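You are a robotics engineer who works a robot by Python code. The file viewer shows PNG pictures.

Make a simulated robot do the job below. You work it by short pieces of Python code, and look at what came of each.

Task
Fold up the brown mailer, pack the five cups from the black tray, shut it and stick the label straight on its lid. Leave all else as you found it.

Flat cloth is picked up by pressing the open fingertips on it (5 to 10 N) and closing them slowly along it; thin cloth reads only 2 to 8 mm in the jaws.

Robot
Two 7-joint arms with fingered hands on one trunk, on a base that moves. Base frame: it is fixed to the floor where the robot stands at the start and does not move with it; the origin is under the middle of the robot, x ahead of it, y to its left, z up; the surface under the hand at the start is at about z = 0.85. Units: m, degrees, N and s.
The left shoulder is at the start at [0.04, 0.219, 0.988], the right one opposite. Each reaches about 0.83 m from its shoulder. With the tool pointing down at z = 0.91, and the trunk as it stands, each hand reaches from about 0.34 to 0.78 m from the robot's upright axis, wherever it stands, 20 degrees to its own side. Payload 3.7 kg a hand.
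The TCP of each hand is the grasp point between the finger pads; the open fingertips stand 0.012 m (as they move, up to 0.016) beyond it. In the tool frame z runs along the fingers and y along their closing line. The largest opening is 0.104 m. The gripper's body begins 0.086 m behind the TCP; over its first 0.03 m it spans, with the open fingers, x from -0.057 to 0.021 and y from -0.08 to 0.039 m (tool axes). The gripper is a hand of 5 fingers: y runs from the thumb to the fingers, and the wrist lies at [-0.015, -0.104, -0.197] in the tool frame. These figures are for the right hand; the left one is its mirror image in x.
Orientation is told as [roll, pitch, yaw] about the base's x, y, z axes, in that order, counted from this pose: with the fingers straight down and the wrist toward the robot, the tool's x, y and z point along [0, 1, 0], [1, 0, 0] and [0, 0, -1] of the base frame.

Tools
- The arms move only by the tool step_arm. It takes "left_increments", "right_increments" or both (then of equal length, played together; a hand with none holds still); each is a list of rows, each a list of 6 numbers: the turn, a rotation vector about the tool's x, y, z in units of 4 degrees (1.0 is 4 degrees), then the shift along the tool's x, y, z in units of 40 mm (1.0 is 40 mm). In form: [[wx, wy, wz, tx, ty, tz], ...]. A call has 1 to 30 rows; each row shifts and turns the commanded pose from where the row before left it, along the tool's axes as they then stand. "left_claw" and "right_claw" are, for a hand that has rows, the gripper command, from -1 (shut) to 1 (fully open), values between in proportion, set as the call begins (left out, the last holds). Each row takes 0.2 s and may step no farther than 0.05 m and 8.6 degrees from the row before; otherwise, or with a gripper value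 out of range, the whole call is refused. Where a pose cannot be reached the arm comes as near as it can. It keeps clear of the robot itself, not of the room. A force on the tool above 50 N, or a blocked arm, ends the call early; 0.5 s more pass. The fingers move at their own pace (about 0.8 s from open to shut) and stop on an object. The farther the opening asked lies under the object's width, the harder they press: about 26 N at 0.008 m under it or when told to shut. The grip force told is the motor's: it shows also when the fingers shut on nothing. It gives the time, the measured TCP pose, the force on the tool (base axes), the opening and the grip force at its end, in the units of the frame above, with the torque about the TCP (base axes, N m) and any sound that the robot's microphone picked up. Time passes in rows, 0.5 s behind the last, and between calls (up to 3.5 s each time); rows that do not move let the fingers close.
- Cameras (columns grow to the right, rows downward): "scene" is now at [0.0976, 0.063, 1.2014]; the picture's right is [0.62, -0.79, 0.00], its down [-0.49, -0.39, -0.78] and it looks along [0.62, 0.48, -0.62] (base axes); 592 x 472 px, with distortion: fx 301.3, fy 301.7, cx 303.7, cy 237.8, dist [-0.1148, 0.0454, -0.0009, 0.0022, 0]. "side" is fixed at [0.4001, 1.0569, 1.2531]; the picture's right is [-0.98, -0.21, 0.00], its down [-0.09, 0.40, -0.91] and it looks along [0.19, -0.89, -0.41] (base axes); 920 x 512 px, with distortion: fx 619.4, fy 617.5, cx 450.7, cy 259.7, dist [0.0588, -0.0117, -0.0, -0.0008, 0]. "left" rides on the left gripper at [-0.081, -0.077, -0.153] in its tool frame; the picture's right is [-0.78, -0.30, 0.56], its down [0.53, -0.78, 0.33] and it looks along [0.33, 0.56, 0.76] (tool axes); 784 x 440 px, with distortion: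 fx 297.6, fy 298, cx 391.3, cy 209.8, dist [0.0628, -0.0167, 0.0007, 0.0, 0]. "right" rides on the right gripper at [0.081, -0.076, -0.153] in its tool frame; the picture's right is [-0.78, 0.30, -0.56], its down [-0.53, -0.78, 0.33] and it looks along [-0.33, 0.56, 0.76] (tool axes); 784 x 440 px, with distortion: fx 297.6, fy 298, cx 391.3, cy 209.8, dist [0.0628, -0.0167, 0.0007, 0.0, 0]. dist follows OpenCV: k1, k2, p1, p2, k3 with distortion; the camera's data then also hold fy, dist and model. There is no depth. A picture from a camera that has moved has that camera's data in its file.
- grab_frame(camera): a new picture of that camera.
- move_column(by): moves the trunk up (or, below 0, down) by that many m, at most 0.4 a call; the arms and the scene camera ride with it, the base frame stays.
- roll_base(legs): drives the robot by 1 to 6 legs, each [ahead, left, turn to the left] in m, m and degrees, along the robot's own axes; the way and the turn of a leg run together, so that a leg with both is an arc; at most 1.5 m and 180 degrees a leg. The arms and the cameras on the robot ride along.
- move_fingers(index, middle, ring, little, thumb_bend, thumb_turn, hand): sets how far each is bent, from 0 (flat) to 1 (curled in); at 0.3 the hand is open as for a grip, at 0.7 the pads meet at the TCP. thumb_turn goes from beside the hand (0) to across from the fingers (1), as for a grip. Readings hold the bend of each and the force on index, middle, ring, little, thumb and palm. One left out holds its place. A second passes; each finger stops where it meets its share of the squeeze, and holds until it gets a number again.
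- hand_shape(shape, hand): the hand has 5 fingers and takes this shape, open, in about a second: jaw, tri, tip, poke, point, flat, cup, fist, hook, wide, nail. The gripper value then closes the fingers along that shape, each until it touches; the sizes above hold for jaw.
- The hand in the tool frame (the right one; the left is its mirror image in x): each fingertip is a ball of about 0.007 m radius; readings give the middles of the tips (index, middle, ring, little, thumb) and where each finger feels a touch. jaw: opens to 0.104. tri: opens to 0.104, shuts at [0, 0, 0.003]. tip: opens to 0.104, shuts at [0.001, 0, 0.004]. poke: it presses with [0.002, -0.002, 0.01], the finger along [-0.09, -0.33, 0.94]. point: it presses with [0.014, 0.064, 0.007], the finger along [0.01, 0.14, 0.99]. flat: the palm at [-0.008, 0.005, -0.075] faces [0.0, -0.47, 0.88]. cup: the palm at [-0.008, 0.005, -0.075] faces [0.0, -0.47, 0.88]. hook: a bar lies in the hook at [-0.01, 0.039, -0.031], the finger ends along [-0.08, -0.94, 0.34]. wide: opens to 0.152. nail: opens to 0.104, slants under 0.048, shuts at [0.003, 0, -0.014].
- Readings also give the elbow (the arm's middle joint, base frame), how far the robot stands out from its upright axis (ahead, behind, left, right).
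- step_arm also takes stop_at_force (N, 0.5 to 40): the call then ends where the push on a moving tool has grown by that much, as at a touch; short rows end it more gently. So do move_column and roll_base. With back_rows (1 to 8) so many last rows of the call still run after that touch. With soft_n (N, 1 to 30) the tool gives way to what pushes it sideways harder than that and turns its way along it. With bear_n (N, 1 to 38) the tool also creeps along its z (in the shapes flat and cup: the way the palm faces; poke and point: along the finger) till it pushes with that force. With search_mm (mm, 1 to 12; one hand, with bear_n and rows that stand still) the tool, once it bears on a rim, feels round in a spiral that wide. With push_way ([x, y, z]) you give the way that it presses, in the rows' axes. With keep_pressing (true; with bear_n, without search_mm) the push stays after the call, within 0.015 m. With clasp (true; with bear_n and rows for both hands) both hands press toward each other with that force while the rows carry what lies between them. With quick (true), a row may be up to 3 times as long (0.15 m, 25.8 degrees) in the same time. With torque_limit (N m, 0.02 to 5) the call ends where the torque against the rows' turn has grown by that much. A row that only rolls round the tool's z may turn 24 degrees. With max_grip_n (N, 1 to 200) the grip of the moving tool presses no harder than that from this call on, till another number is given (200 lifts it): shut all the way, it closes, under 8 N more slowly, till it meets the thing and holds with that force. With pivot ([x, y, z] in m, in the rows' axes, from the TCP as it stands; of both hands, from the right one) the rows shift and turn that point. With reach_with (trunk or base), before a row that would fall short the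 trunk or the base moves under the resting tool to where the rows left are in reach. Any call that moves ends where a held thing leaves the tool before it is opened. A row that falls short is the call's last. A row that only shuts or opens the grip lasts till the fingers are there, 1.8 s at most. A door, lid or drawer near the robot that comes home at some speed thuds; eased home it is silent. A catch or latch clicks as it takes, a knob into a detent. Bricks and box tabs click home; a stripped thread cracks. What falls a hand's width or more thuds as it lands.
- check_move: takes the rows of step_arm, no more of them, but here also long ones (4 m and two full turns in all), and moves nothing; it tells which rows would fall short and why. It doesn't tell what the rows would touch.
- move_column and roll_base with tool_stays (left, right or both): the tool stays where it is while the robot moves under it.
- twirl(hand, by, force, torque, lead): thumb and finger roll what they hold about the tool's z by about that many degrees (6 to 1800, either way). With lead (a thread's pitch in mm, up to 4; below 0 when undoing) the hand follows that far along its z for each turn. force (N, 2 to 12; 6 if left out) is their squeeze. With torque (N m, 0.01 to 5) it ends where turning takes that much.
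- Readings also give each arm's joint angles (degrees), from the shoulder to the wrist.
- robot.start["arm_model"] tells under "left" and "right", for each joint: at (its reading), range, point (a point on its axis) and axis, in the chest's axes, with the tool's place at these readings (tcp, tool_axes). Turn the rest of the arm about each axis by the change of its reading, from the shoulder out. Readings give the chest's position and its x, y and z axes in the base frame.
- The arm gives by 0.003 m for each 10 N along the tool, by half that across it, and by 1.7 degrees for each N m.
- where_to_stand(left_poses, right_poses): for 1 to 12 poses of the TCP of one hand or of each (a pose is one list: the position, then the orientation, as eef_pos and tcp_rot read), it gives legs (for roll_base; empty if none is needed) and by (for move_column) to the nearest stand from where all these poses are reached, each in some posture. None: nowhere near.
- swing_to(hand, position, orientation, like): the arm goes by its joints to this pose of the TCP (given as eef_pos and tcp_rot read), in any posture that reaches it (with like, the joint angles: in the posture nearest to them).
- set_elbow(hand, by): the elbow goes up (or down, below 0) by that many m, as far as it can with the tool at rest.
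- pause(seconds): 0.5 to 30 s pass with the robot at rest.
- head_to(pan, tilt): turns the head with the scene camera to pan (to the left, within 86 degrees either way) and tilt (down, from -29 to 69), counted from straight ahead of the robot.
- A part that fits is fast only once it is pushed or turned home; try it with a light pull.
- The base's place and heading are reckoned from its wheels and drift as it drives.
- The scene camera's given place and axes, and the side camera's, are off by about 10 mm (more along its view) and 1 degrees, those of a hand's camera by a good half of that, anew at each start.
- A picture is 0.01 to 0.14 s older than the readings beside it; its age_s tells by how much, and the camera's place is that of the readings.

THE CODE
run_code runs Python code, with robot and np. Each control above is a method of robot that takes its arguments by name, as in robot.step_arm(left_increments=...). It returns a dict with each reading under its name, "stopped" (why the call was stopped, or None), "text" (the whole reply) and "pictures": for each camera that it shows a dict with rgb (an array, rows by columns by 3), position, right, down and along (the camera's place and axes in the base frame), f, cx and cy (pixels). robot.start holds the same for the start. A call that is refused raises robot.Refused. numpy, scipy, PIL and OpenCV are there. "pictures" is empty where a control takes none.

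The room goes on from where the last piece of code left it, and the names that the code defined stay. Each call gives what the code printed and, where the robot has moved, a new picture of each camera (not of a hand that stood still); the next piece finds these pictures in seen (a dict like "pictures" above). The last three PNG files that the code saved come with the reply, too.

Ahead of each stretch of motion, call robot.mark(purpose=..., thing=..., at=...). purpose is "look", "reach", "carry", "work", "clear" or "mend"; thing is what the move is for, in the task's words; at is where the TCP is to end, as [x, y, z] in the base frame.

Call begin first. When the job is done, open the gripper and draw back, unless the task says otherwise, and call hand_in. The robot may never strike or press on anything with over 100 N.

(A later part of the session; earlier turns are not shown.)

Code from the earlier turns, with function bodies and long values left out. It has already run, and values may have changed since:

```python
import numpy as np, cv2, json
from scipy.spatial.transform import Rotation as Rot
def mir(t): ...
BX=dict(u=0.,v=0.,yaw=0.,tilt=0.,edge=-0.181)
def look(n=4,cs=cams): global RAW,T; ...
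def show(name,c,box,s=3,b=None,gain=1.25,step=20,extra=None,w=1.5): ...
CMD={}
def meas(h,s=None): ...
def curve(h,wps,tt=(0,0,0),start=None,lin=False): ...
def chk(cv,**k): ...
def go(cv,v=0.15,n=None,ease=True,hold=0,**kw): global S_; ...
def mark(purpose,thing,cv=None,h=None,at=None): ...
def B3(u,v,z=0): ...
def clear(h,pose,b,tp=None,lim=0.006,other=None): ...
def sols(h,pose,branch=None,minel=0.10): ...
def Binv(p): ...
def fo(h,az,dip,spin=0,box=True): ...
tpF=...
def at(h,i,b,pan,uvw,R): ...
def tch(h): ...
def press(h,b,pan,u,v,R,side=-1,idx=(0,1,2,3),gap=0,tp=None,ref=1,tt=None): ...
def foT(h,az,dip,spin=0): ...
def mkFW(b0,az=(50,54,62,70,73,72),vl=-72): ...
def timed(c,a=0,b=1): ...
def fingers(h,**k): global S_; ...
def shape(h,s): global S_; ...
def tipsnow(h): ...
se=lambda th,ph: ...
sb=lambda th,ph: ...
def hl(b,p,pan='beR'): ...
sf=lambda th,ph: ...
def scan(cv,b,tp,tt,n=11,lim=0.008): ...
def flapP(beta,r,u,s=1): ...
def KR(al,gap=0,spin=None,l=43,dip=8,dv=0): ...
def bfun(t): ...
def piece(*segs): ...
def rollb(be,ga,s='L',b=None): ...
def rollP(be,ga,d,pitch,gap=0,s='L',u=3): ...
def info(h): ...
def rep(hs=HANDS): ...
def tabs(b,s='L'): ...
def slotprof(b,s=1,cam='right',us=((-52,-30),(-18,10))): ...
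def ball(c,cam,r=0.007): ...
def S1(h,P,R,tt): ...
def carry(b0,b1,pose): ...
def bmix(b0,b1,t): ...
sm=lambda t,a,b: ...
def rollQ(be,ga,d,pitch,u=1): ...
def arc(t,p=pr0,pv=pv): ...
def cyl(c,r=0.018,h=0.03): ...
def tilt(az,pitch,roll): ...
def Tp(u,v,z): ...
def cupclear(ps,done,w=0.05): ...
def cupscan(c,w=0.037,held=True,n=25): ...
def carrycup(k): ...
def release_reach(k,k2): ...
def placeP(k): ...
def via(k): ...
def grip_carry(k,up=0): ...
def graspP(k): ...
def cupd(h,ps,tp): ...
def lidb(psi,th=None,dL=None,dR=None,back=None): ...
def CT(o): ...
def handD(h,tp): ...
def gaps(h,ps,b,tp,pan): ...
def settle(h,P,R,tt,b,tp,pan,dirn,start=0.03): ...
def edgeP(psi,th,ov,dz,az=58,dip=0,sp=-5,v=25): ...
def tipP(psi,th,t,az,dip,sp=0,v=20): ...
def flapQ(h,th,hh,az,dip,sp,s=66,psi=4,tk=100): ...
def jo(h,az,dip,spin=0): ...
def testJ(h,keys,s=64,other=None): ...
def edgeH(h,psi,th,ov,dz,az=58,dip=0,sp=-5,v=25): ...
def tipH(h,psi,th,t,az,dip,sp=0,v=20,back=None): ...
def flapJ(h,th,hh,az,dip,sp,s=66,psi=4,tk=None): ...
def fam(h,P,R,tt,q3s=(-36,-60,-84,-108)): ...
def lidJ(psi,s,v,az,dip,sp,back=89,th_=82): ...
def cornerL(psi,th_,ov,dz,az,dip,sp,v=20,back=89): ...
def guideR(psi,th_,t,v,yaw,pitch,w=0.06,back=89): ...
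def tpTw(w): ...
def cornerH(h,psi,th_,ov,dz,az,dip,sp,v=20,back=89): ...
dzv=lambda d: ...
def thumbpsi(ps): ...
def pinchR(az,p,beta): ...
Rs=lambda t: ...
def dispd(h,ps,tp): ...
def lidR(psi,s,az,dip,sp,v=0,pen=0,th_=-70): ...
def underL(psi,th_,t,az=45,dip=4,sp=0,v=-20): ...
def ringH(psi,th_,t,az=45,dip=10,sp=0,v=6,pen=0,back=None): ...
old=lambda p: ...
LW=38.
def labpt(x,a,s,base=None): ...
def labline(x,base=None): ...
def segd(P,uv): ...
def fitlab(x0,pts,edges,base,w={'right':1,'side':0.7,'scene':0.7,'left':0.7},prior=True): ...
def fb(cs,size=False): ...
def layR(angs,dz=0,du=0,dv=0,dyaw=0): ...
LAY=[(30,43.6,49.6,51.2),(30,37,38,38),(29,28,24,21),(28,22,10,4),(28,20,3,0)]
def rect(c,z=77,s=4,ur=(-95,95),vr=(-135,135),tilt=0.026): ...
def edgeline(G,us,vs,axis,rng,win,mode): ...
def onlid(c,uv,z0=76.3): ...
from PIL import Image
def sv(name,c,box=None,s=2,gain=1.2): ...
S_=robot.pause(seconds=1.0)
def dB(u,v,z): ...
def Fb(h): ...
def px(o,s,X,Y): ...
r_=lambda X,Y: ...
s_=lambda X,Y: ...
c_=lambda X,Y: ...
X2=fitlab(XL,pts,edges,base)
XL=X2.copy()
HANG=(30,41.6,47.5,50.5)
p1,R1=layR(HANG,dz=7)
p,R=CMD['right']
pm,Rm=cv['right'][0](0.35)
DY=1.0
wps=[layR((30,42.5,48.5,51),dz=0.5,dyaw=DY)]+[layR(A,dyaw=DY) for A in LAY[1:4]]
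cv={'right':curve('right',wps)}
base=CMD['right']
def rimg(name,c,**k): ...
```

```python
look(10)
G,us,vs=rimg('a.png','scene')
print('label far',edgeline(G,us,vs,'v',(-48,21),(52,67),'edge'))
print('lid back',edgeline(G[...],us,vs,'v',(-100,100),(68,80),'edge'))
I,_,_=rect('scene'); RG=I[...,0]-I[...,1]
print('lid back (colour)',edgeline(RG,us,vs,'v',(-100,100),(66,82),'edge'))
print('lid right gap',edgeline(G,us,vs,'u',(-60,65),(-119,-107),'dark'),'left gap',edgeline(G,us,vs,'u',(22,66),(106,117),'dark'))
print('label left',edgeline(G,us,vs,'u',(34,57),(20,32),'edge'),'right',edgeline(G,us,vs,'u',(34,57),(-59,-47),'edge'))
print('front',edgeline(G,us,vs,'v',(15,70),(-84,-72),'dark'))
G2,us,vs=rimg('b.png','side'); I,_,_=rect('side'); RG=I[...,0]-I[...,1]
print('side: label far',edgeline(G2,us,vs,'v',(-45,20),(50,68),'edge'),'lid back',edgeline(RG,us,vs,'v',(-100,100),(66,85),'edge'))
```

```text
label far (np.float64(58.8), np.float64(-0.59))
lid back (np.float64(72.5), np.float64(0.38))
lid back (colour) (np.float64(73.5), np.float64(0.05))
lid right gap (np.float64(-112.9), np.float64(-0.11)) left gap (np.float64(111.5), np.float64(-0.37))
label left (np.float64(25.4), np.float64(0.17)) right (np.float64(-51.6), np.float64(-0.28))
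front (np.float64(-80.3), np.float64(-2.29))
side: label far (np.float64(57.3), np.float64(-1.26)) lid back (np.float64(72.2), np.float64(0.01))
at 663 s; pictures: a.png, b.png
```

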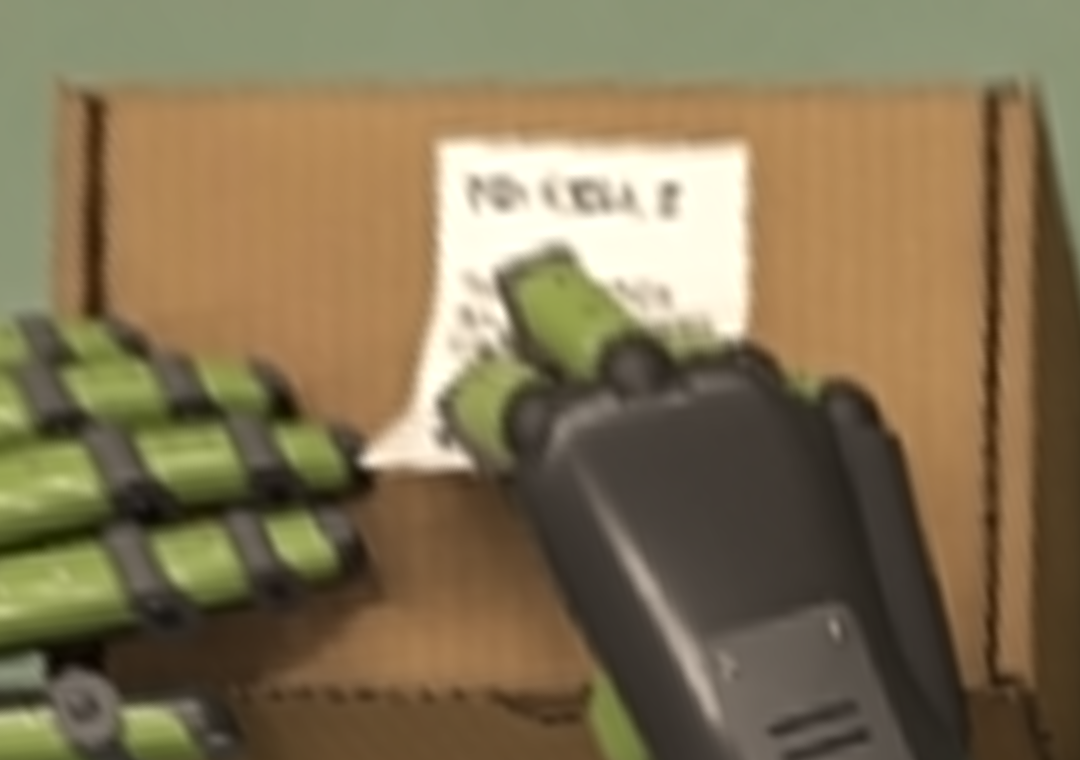

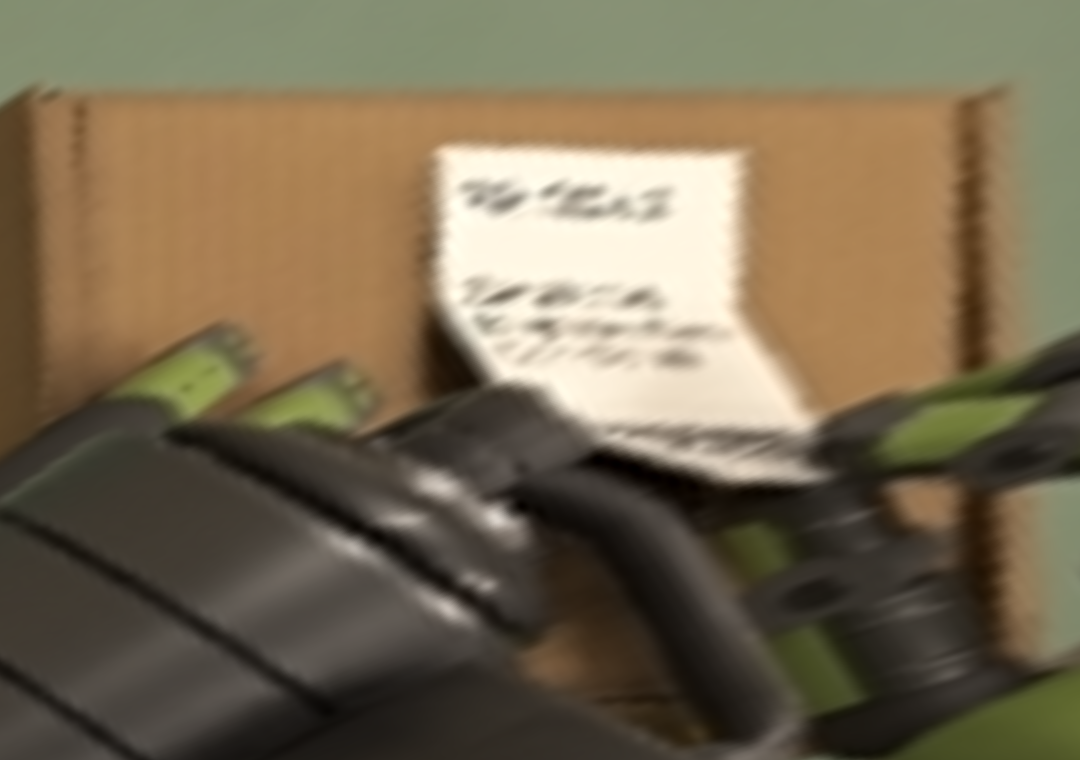

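```python
p,R=CMD['right']
cv={'right':curve('right',[(p,None)])}
mark('clear','label',cv)
go(cv,n=1,hold=3,right_claw=-0.6,max_grip_n=200)
info('right'); print(Fb('right'),Fb('left'))
look(4)
G,us,vs=rimg('a.png','scene')
print('label far',edgeline(G,us,vs,'v',(-48,21),(50,67),'edge'),'left',edgeline(G,us,vs,'u',(34,55),(18,32),'edge'),'right',edgeline(G,us,vs,'u',(34,55),(-60,-46),'edge'))
sv('b.png','right',(250,170,560,420),4,1.3); sv('c.png','side',(430,170,670,330),5,1.1)
```

```text
t 664.8 stopped: None {}
  left tcp [-25.4 112.   21.7] err [ 1.5 -1.   6.4] 2.6deg F [ 0.2 -0.4 11.3] ff [0.0, 7.8, 3.8, 0.0, 0.0, 0.0] open 0.0 q [90, 32, -123, 57, -4, 62, 76] elb z 0.29
  right tcp [-58.9 -28.4 107.1] err [ 1.   0.8 -0.3] 0.6deg F [0.6 1.8 0.2] ff [0.0, 0.0, 0.0, 0.0, 0.4, 0.0] open 0.0245 q [24, 15, -62, 109, -69, -67, 94] elb z 0.02
[[0.009, 0.0166, 0.004], [-0.0092, 0.0179, 0.0041], [-0.0248, -0.0079, -0.0554], [-0.0365, -0.0096, -0.0625], [-0.0013, -0.023, 0.0023]] [0.62, 0.62, 0.95, 0.96, 0.59, 1.0] grip 0.1
[[-34.0, -8.0, 123.0], [-25.0, -23.0, 119.0], [-74.0, -68.0, 114.0], [-74.0, -81.0, 113.0], [-48.0, -17.0, 85.0]] [None, None, None, None, [-0.0012, -0.016, 0.0042]] {}
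[-0.3  1.9  0.2] [ 0.4 -0.3 11.3]
label far (np.float64(56.3), np.float64(4.45)) left (np.float64(22.0), np.float64(2.09)) right (np.float64(-51.8), np.float64(0.58))
at 665 s; pictures: scene, right, side, a.png, b.png, c.png
```

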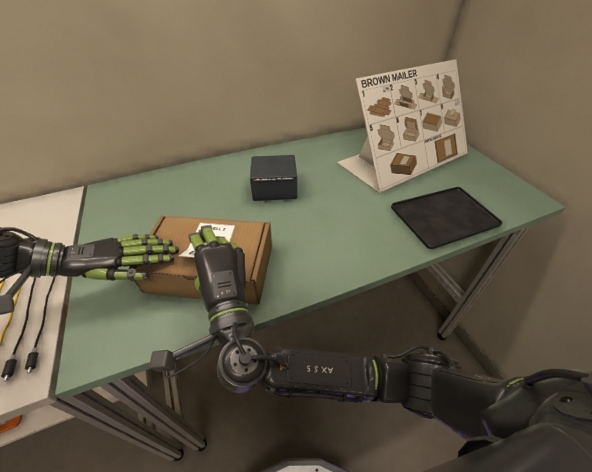

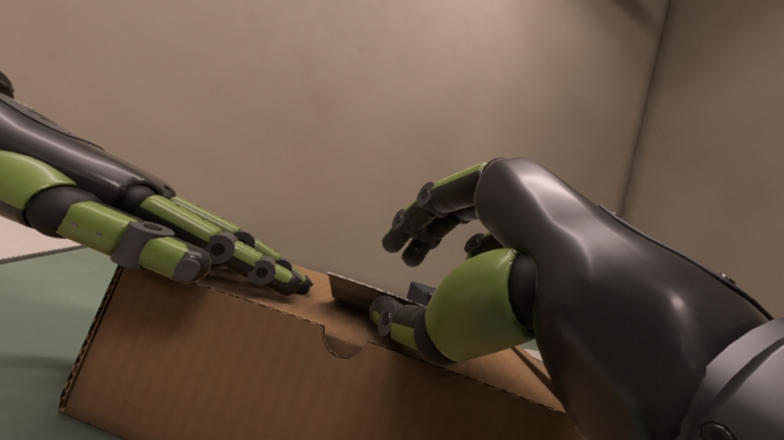

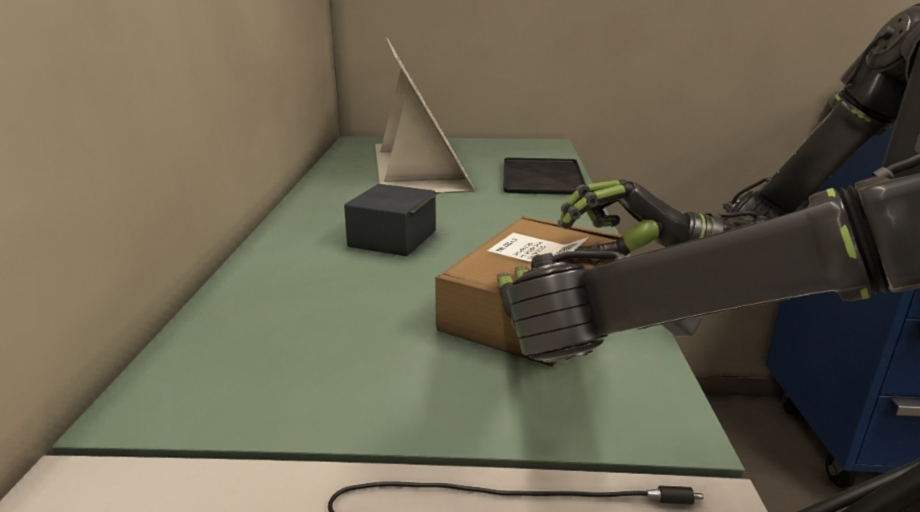

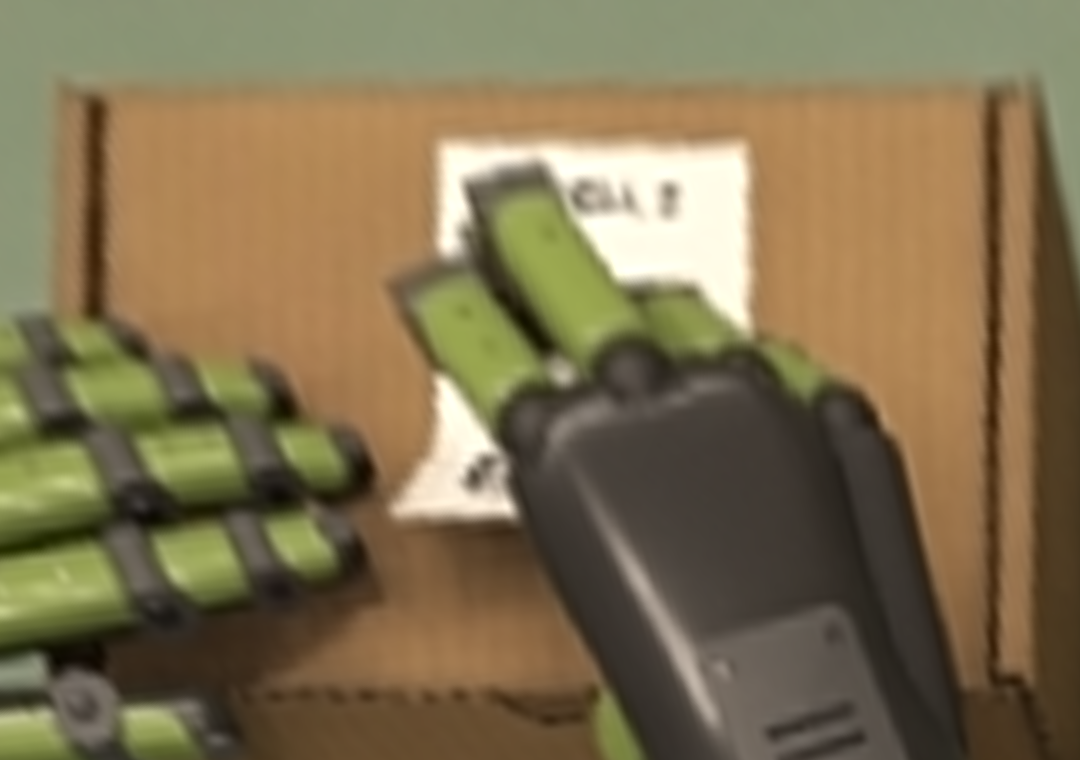

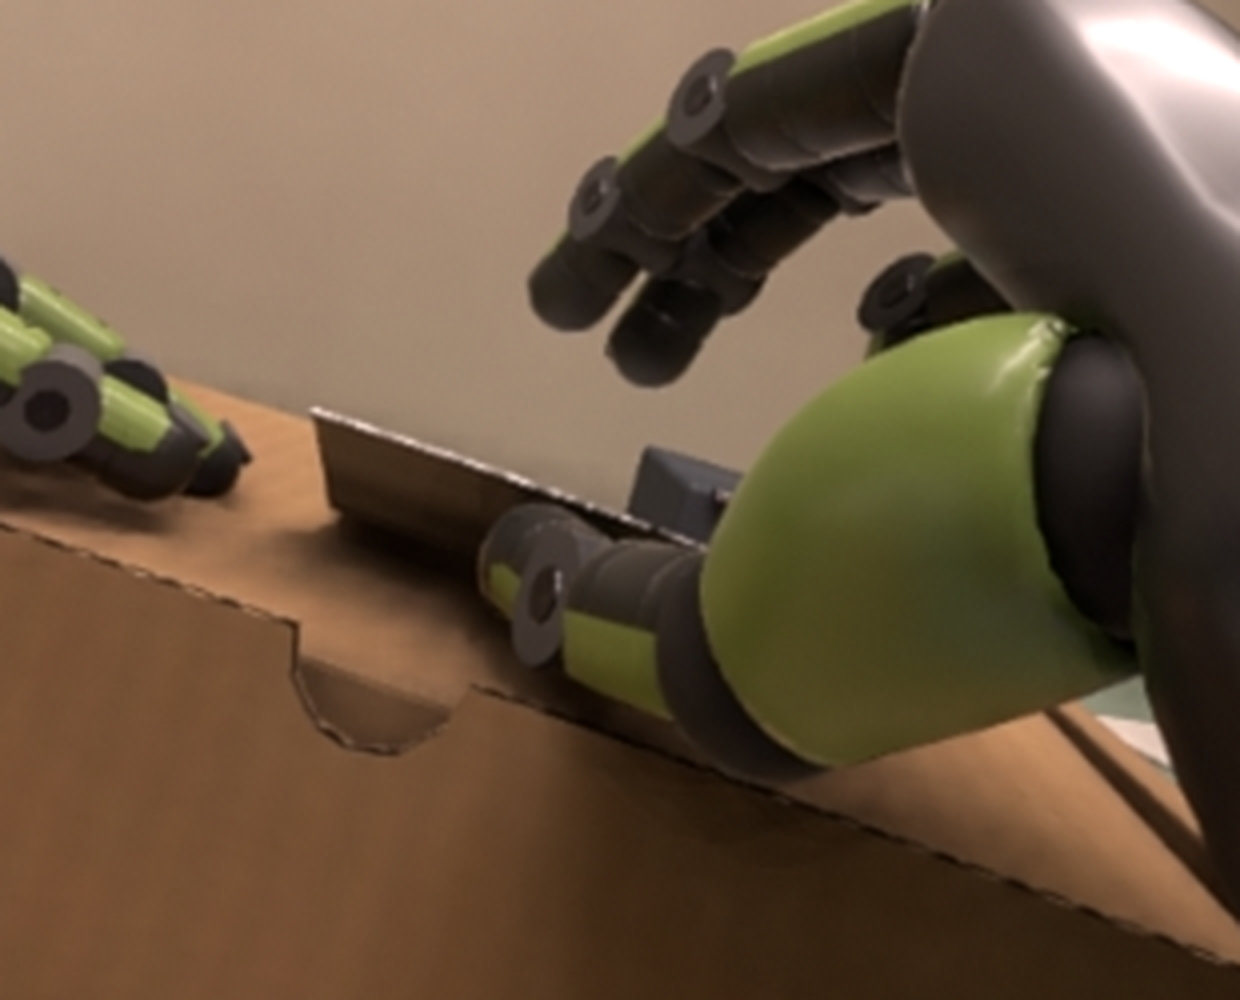

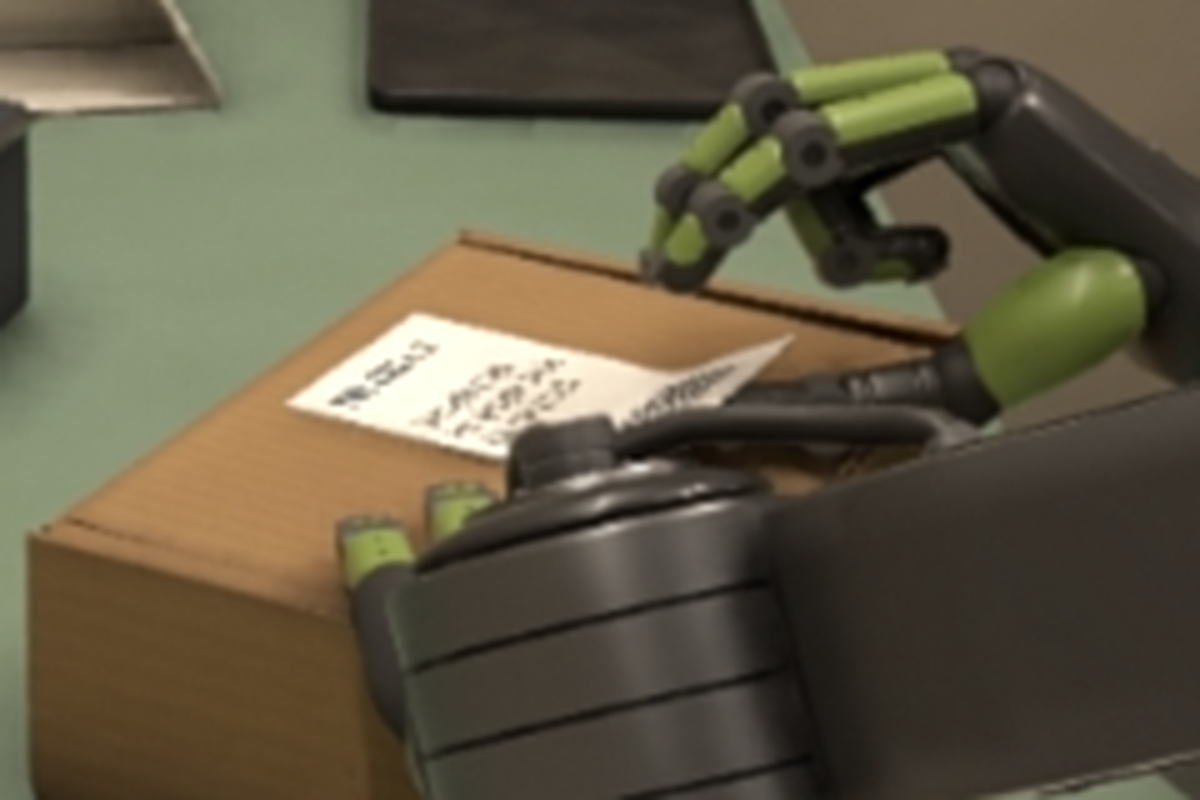

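```python
def labcheck(name='a.png'):
    G,us,vs=rimg(name,'scene'); G2,_,_=rimg('d.png','side'); I,_,_=rect('side'); RG=I[...,0]-I[...,1]
    print('side: label far',edgeline(G2,us,vs,'v',(-45,20),(45,66),'edge'),'left',edgeline(G2,us,vs,'u',(20,50),(15,36),'edge'),'lid back',edgeline(RG,us,vs,'v',(-100,100),(66,85),'edge'))
    I,_,_=rect('scene'); RG=I[...,0]-I[...,1]
    print('scene: label far',edgeline(G,us,vs,'v',(-48,-8),(45,67),'edge'),'right',edgeline(G,us,vs,'u',(25,50),(-62,-44),'edge'),'lid back',edgeline(RG,us,vs,'v',(-100,100),(66,82),'edge'))
    import os; os.remove('d.png')
    return G,us,vs
labcheck()
p,R=CMD['right']
cv={'right':curve('right',[(p+dB(-5,0.5,0),None)])}
mark('clear','label',cv)
go(cv,n=4,hold=3,ease=False,stop_at_force=4)
info('right'); print(Fb('right'),Fb('left'))
look(4); labcheck()
sv('b.png','right',(250,170,560,420),4,1.3); sv('c.png','side',(430,170,670,330),5,1.1)
```

```text
side: label far (np.float64(55.0), np.float64(3.26)) left (np.float64(24.8), np.float64(-4.02)) lid back (np.float64(72.2), np.float64(0.04))
scene: label far (np.float64(56.4), np.float64(7.69)) right (np.float64(-52.0), np.float64(1.77)) lid back (np.float64(73.5), np.float64(0.08))
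t 666.4 stopped: None {}
  left tcp [-25.5 111.9  21.8] err [ 1.4 -1.   6.5] 2.6deg F [ 0.5 -0.5 11.5] ff [0.0, 8.1, 3.4, 0.0, 0.0, 0.0] open 0.0 q [90, 32, -123, 57, -4, 62, 76] elb z 0.29
  right tcp [-63.9 -25.4 108.6] err [0.2 1.  1.2] 0.5deg F [ 0.6 -0.1 -0.1] ff [0.0, 0.0, 0.1, 0.0, 0.0, 0.0] open 0.0221 q [24, 15, -63, 109, -69, -68, 94] elb z 0.02
[[0.009, 0.0166, 0.004], [-0.0092, 0.0179, 0.0041], [-0.0248, -0.0079, -0.0554], [-0.0365, -0.0096, -0.0625], [0.0004, -0.0198, 0.0031]] [0.62, 0.62, 0.95, 0.96, 0.61, 1.0] grip 0.1
[[-40.0, -7.0, 124.0], [-31.0, -22.0, 121.0], [-80.0, -67.0, 116.0], [-80.0, -81.0, 114.0], [-53.0, -14.0, 90.0]] None {}
[ 0.6  0.2 -0.1] [ 0.7 -0.2 11.5]
side: label far (np.float64(55.0), np.float64(3.66)) left (np.float64(24.5), np.float64(-3.95)) lid back (np.float64(72.2), np.float64(0.06))
scene: label far (np.float64(56.7), np.float64(6.39)) right (np.float64(-51.9), np.float64(0.01)) lid back (np.float64(73.4), np.float64(0.11))
at 666 s; pictures: scene, right, side, a.png, b.png, c.png
```

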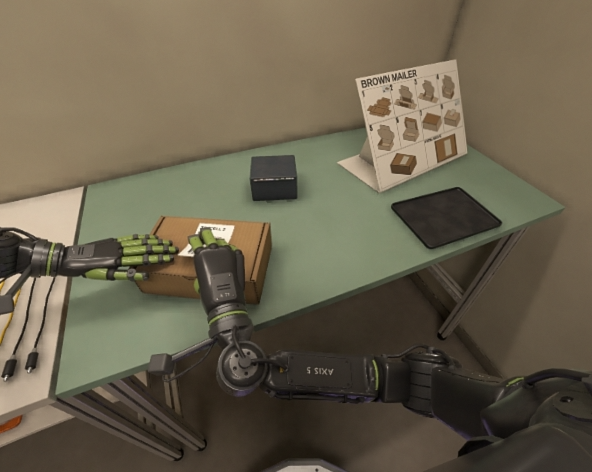

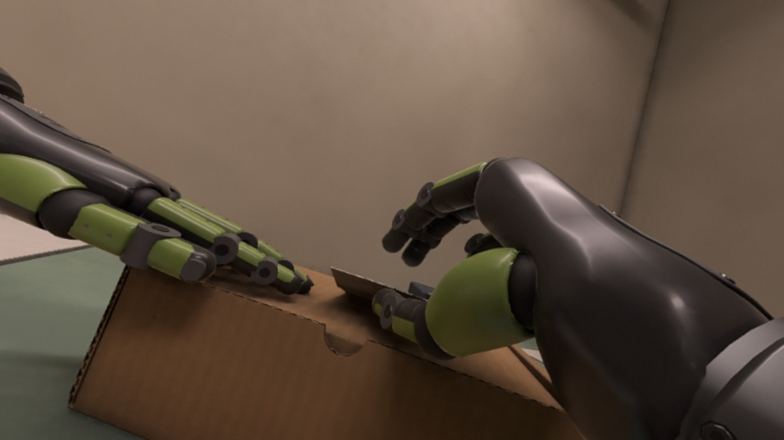

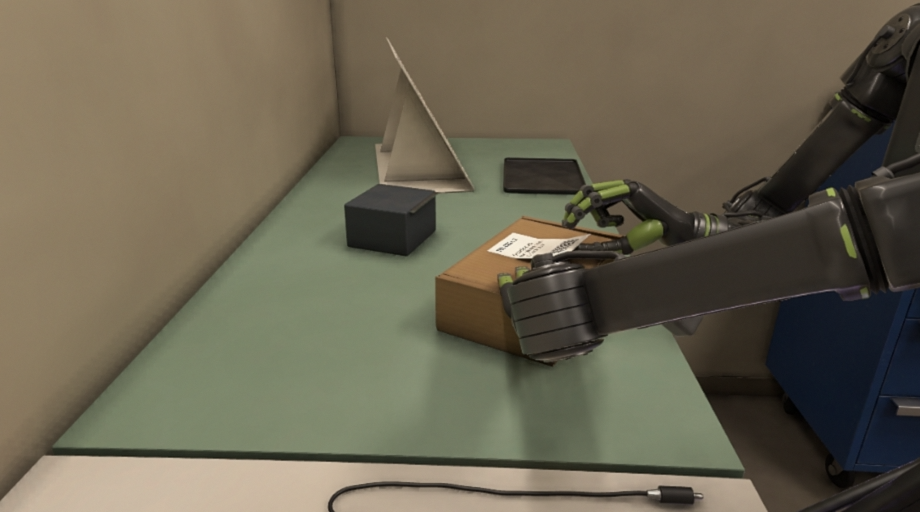

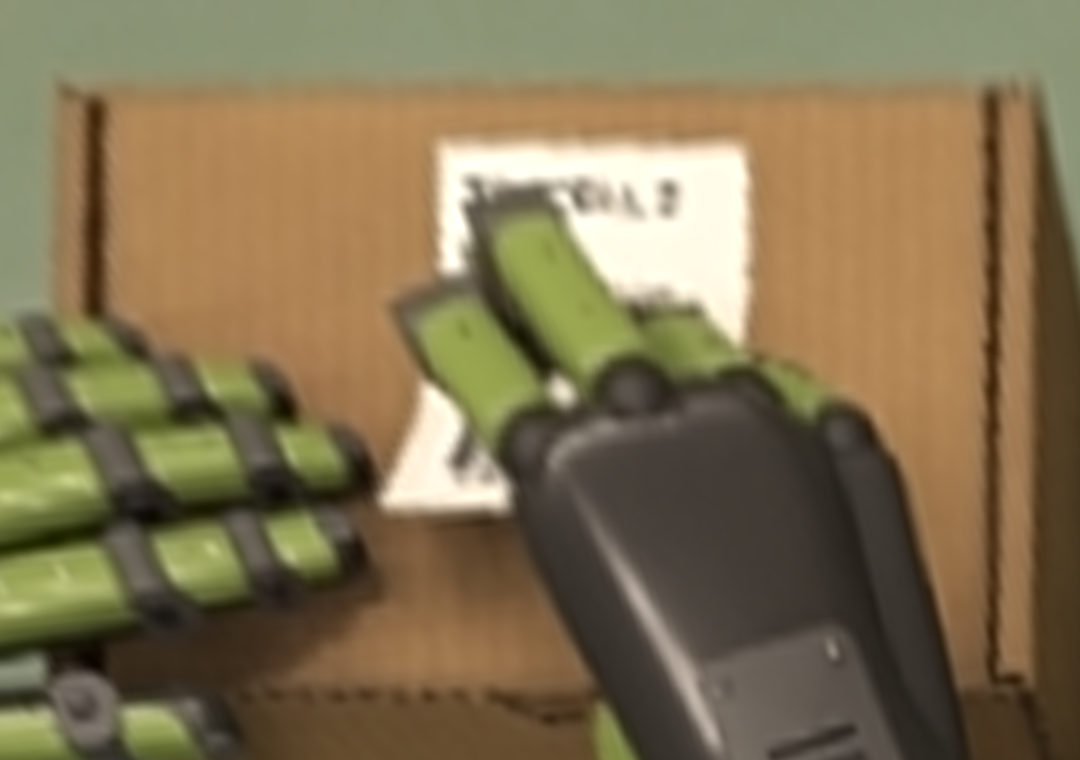

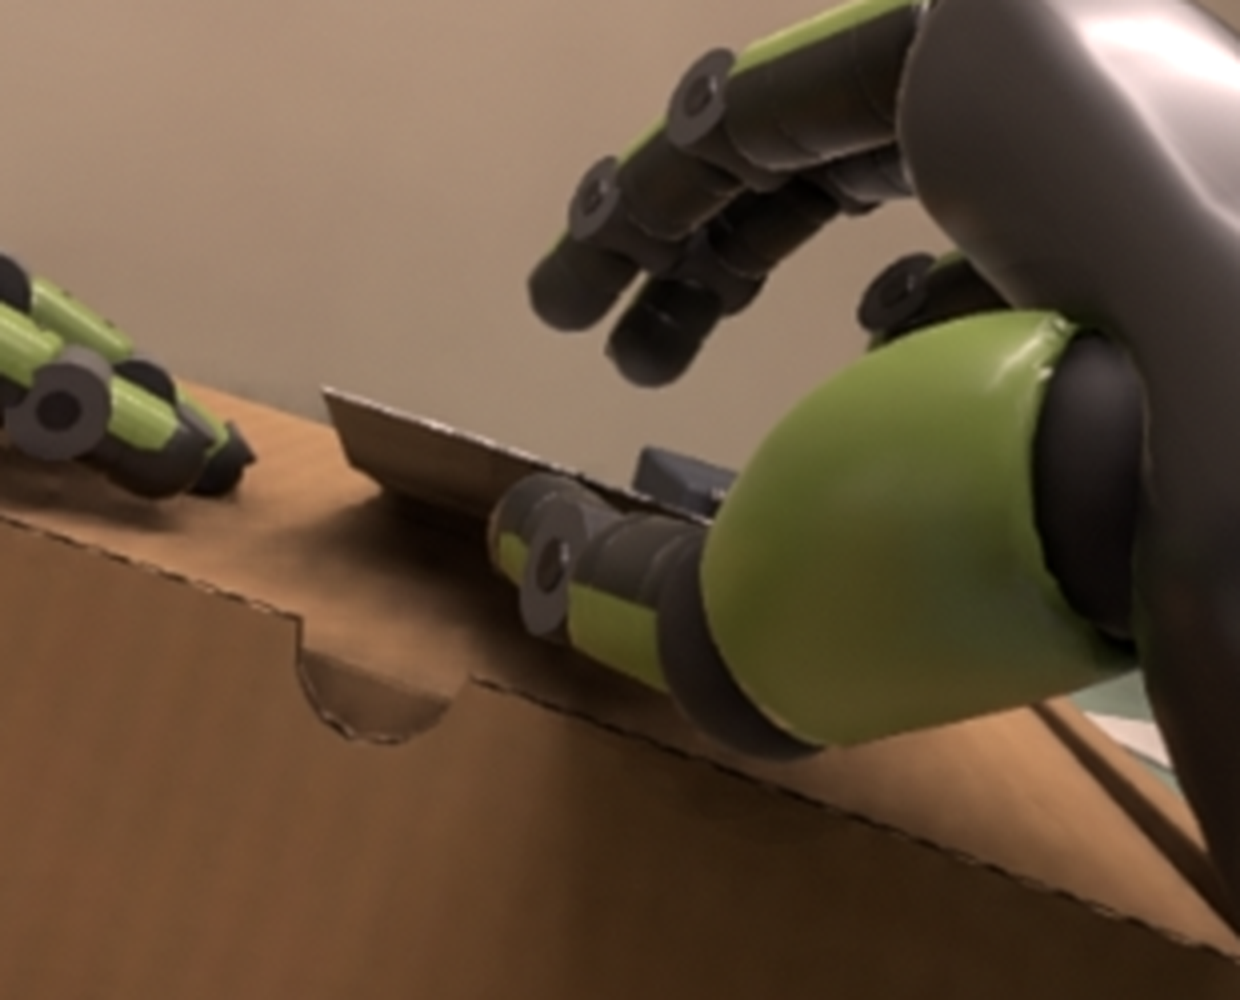

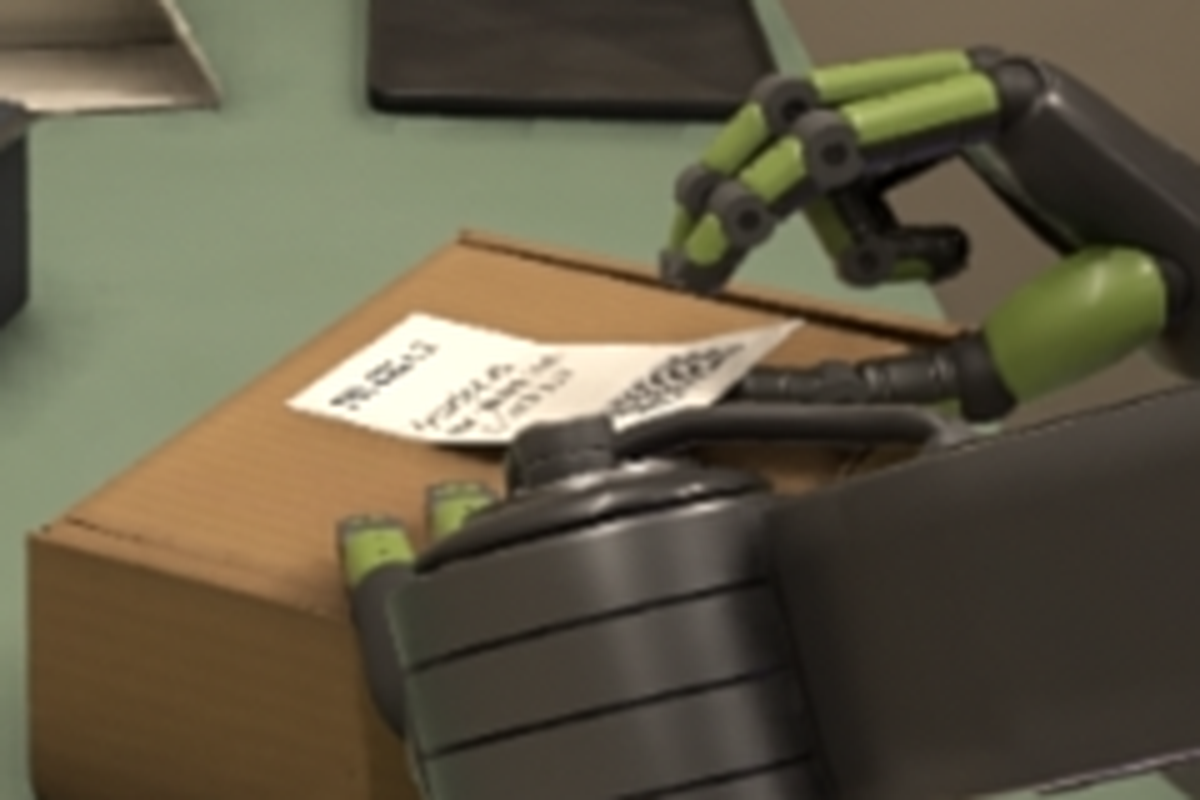

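```python
def labcheck(name='a.png'):
    G,us,vs=rimg(name,'scene'); I,_,_=rect('side'); G2=I[...,2]; RG=I[...,0]-I[...,1]
    print('side: label far',edgeline(G2,us,vs,'v',(-45,20),(52,66),'edge'),'lid back',edgeline(RG,us,vs,'v',(-100,100),(66,85),'edge'))
    I,_,_=rect('scene'); RG=I[...,0]-I[...,1]
    print('scene: label far',edgeline(G,us,vs,'v',(-48,21),(53,67),'edge'),'right',edgeline(G,us,vs,'u',(30,52),(-60,-46),'edge'),'lid back',edgeline(RG,us,vs,'v',(-100,100),(66,82),'edge'))
    return G,us,vs
labcheck()
p,R=CMD['right']
cv={'right':curve('right',[(p+dB(-4,0,-0.5),None)])}
mark('clear','label',cv)
go(cv,n=4,hold=3,ease=False,stop_at_force=4)
info('right'); print(Fb('right'),Fb('left'))
look(4); labcheck()
sv('b.png','right',(250,170,560,420),4,1.3); sv('c.png','side',(430,170,670,330),5,1.1)
```

```text
side: label far (np.float64(57.2), np.float64(-0.95)) lid back (np.float64(72.2), np.float64(0.06))
scene: label far (np.float64(58.7), np.float64(0.06)) right (np.float64(-51.9), np.float64(0.75)) lid back (np.float64(73.4), np.float64(0.11))
t 668.0 stopped: None {}
  left tcp [-25.5 111.9  21.7] err [ 1.4 -1.   6.4] 2.6deg F [ 0.4 -1.1 11.6] ff [0.0, 7.9, 3.6, 0.0, 0.0, 0.1] open 0.0 q [90, 32, -123, 57, -4, 62, 76] elb z 0.29
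  right tcp [-67.4 -24.1 109.3] err [0.3 0.5 2.4] 0.5deg F [ 0.6  0.2 -0.5] ff [0.0, 0.0, 0.0, 0.1, 0.1, 0.0] open 0.0221 q [24, 15, -63, 110, -70, -69, 93] elb z 0.02
[[0.009, 0.0166, 0.004], [-0.0092, 0.0179, 0.0041], [-0.0248, -0.0079, -0.0554], [-0.0365, -0.0096, -0.0625], [0.0004, -0.0198, 0.0031]] [0.62, 0.62, 0.95, 0.96, 0.61, 1.0] grip 0.1
[[-44.0, -8.0, 125.0], [-34.0, -23.0, 121.0], [-83.0, -68.0, 117.0], [-84.0, -82.0, 115.0], [-57.0, -15.0, 91.0]] None {}
[ 0.5  0.5 -0.5] [ 0.9 -0.7 11.6]
side: label far (np.float64(57.2), np.float64(-0.96)) lid back (np.float64(72.2), np.float64(0.06))
scene: label far (np.float64(58.6), np.float64(0.04)) right (np.float64(-51.9), np.float64(0.99)) lid back (np.float64(73.4), np.float64(0.11))
at 668 s; pictures: scene, right, side, a.png, b.png, c.png
```

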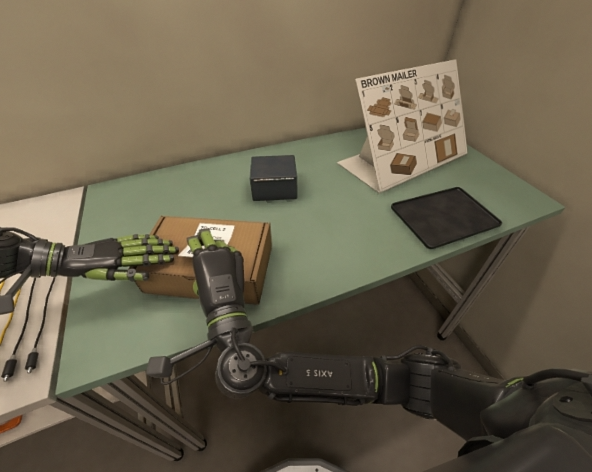

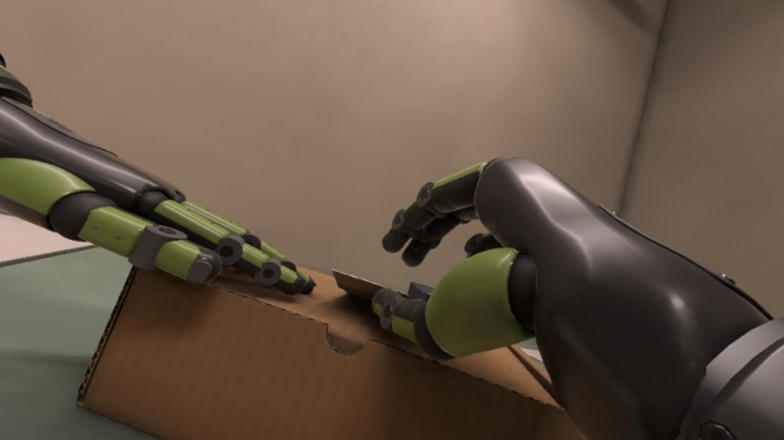

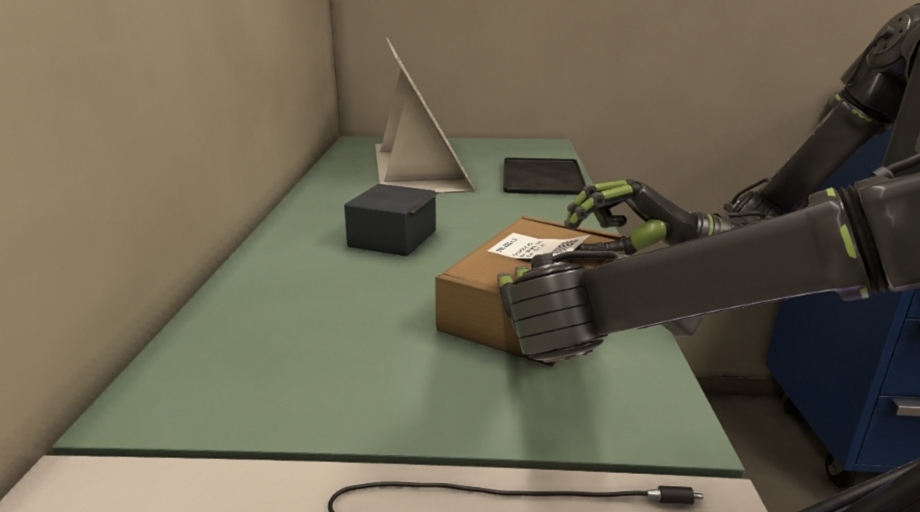

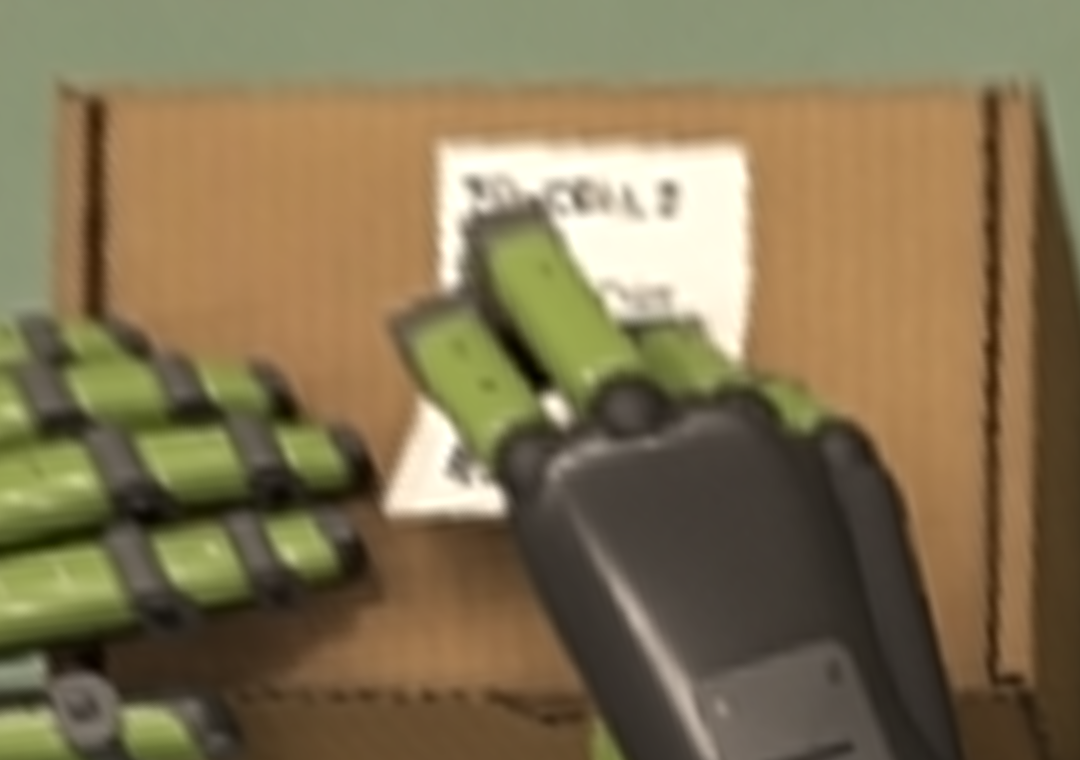

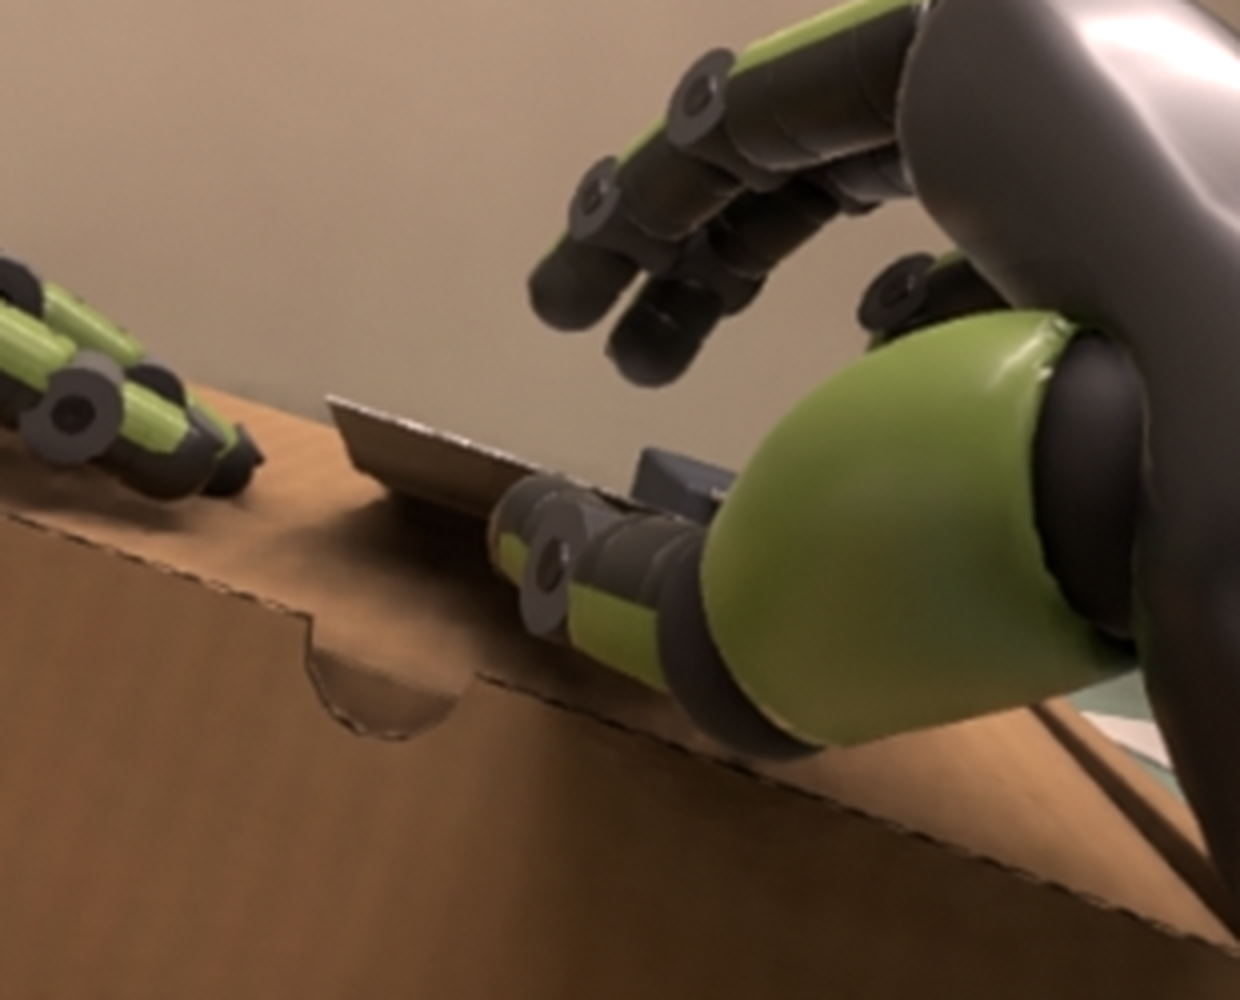

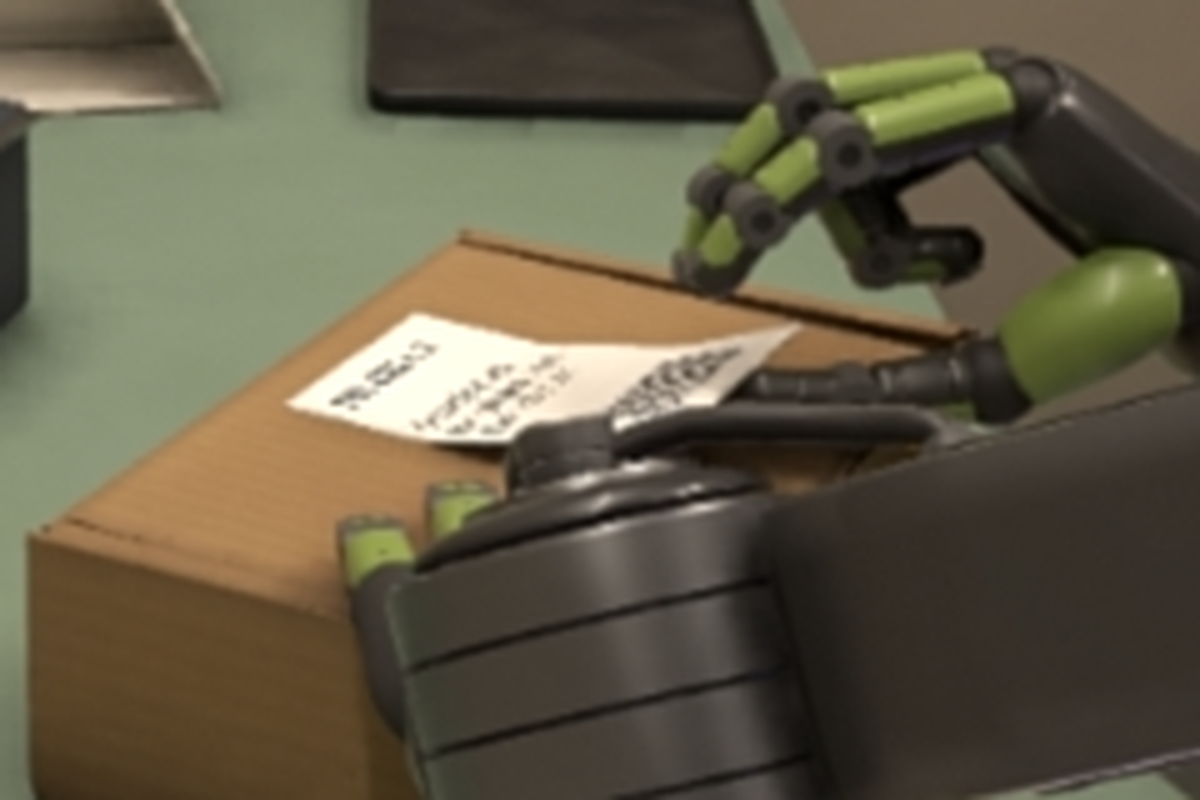

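```python
tpS=np.array([[0.010,0.084,-0.009],[-0.011,0.090,-0.007],[-0.031,0.085,-0.011],[-0.0547,0.0748,-0.038],[0.0405,0.0575,-0.047]])
oth=('left',meas('left'),tpF['left'])
for az in (0,10,20):
  for dip in (8,16,24):
    R=fo('right',az,dip,-3); o=[]
    for u in (47,0,-46):
        p=B3(u,-13,83)-R@tpS[:3].mean(0)
        s=sols('right',(p,R),False); c=clear('right',(p,R),BX,tpS,lim=0.006,other=oth)
        o.append(({k:v for k,v in c.items() if 'hand' in k or not k[:3] in('idx','mid','rin')},round(s[0][0]) if s else None))
    print(az,dip,np.round(Binv(p+tpS@R.T)).astype(int).tolist(),o)
```

```text
0 8 [[-48, 8, 81], [-42, -13, 83], [-48, -33, 85], [-71, -56, 104], [-91, 39, 97]] [({'thb/front': 5, 'thb/hand': -4, 'thbT/hand': -4}, 5), ({'thb/hand': -2, 'thbT/hand': -7}, None), ({}, None)]
0 16 [[-48, 8, 81], [-42, -13, 83], [-48, -33, 85], [-68, -56, 107], [-89, 39, 103]] [({'thb/hand': 3, 'thbT/hand': 3}, 10), ({'thb/hand': 2, 'thbT/hand': -2}, None), ({}, None)]
0 24 [[-49, 8, 81], [-42, -13, 82], [-47, -33, 86], [-64, -56, 110], [-85, 39, 109]] [({}, 20), ({'thbT/hand': 2}, 6), ({}, None)]
10 8 [[-52, 7, 81], [-42, -13, 83], [-44, -33, 85], [-63, -60, 104], [-99, 30, 97]] [({'thb/front': 5, 'thb/hand': 4, 'thbT/hand': 2}, 18), ({'thbT/hand': -2}, 5), ({}, None)]
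10 16 [[-52, 7, 81], [-42, -13, 83], [-44, -33, 85], [-60, -59, 107], [-97, 30, 103]] [({}, 22), ({'thbT/hand': 2}, 11), ({}, None)]
10 24 [[-52, 7, 81], [-42, -13, 82], [-44, -33, 86], [-56, -59, 110], [-94, 31, 109]] [({}, 27), ({}, 23), ({}, 9)]
20 8 [[-55, 6, 81], [-42, -12, 83], [-41, -33, 85], [-55, -62, 104], [-106, 20, 97]] [({'thb/front': 4}, 21), ({}, 15), ({}, 5)]
20 16 [[-55, 5, 81], [-42, -12, 83], [-41, -33, 85], [-52, -61, 107], [-104, 21, 103]] [({}, 27), ({}, 21), ({}, 14)]
20 24 [[-56, 5, 81], [-42, -12, 82], [-40, -33, 86], [-48, -60, 110], [-101, 22, 109]] [({}, 31), ({}, 27), ({}, 24)]
at 668 s; pictures: none, as the robot has not moved
```

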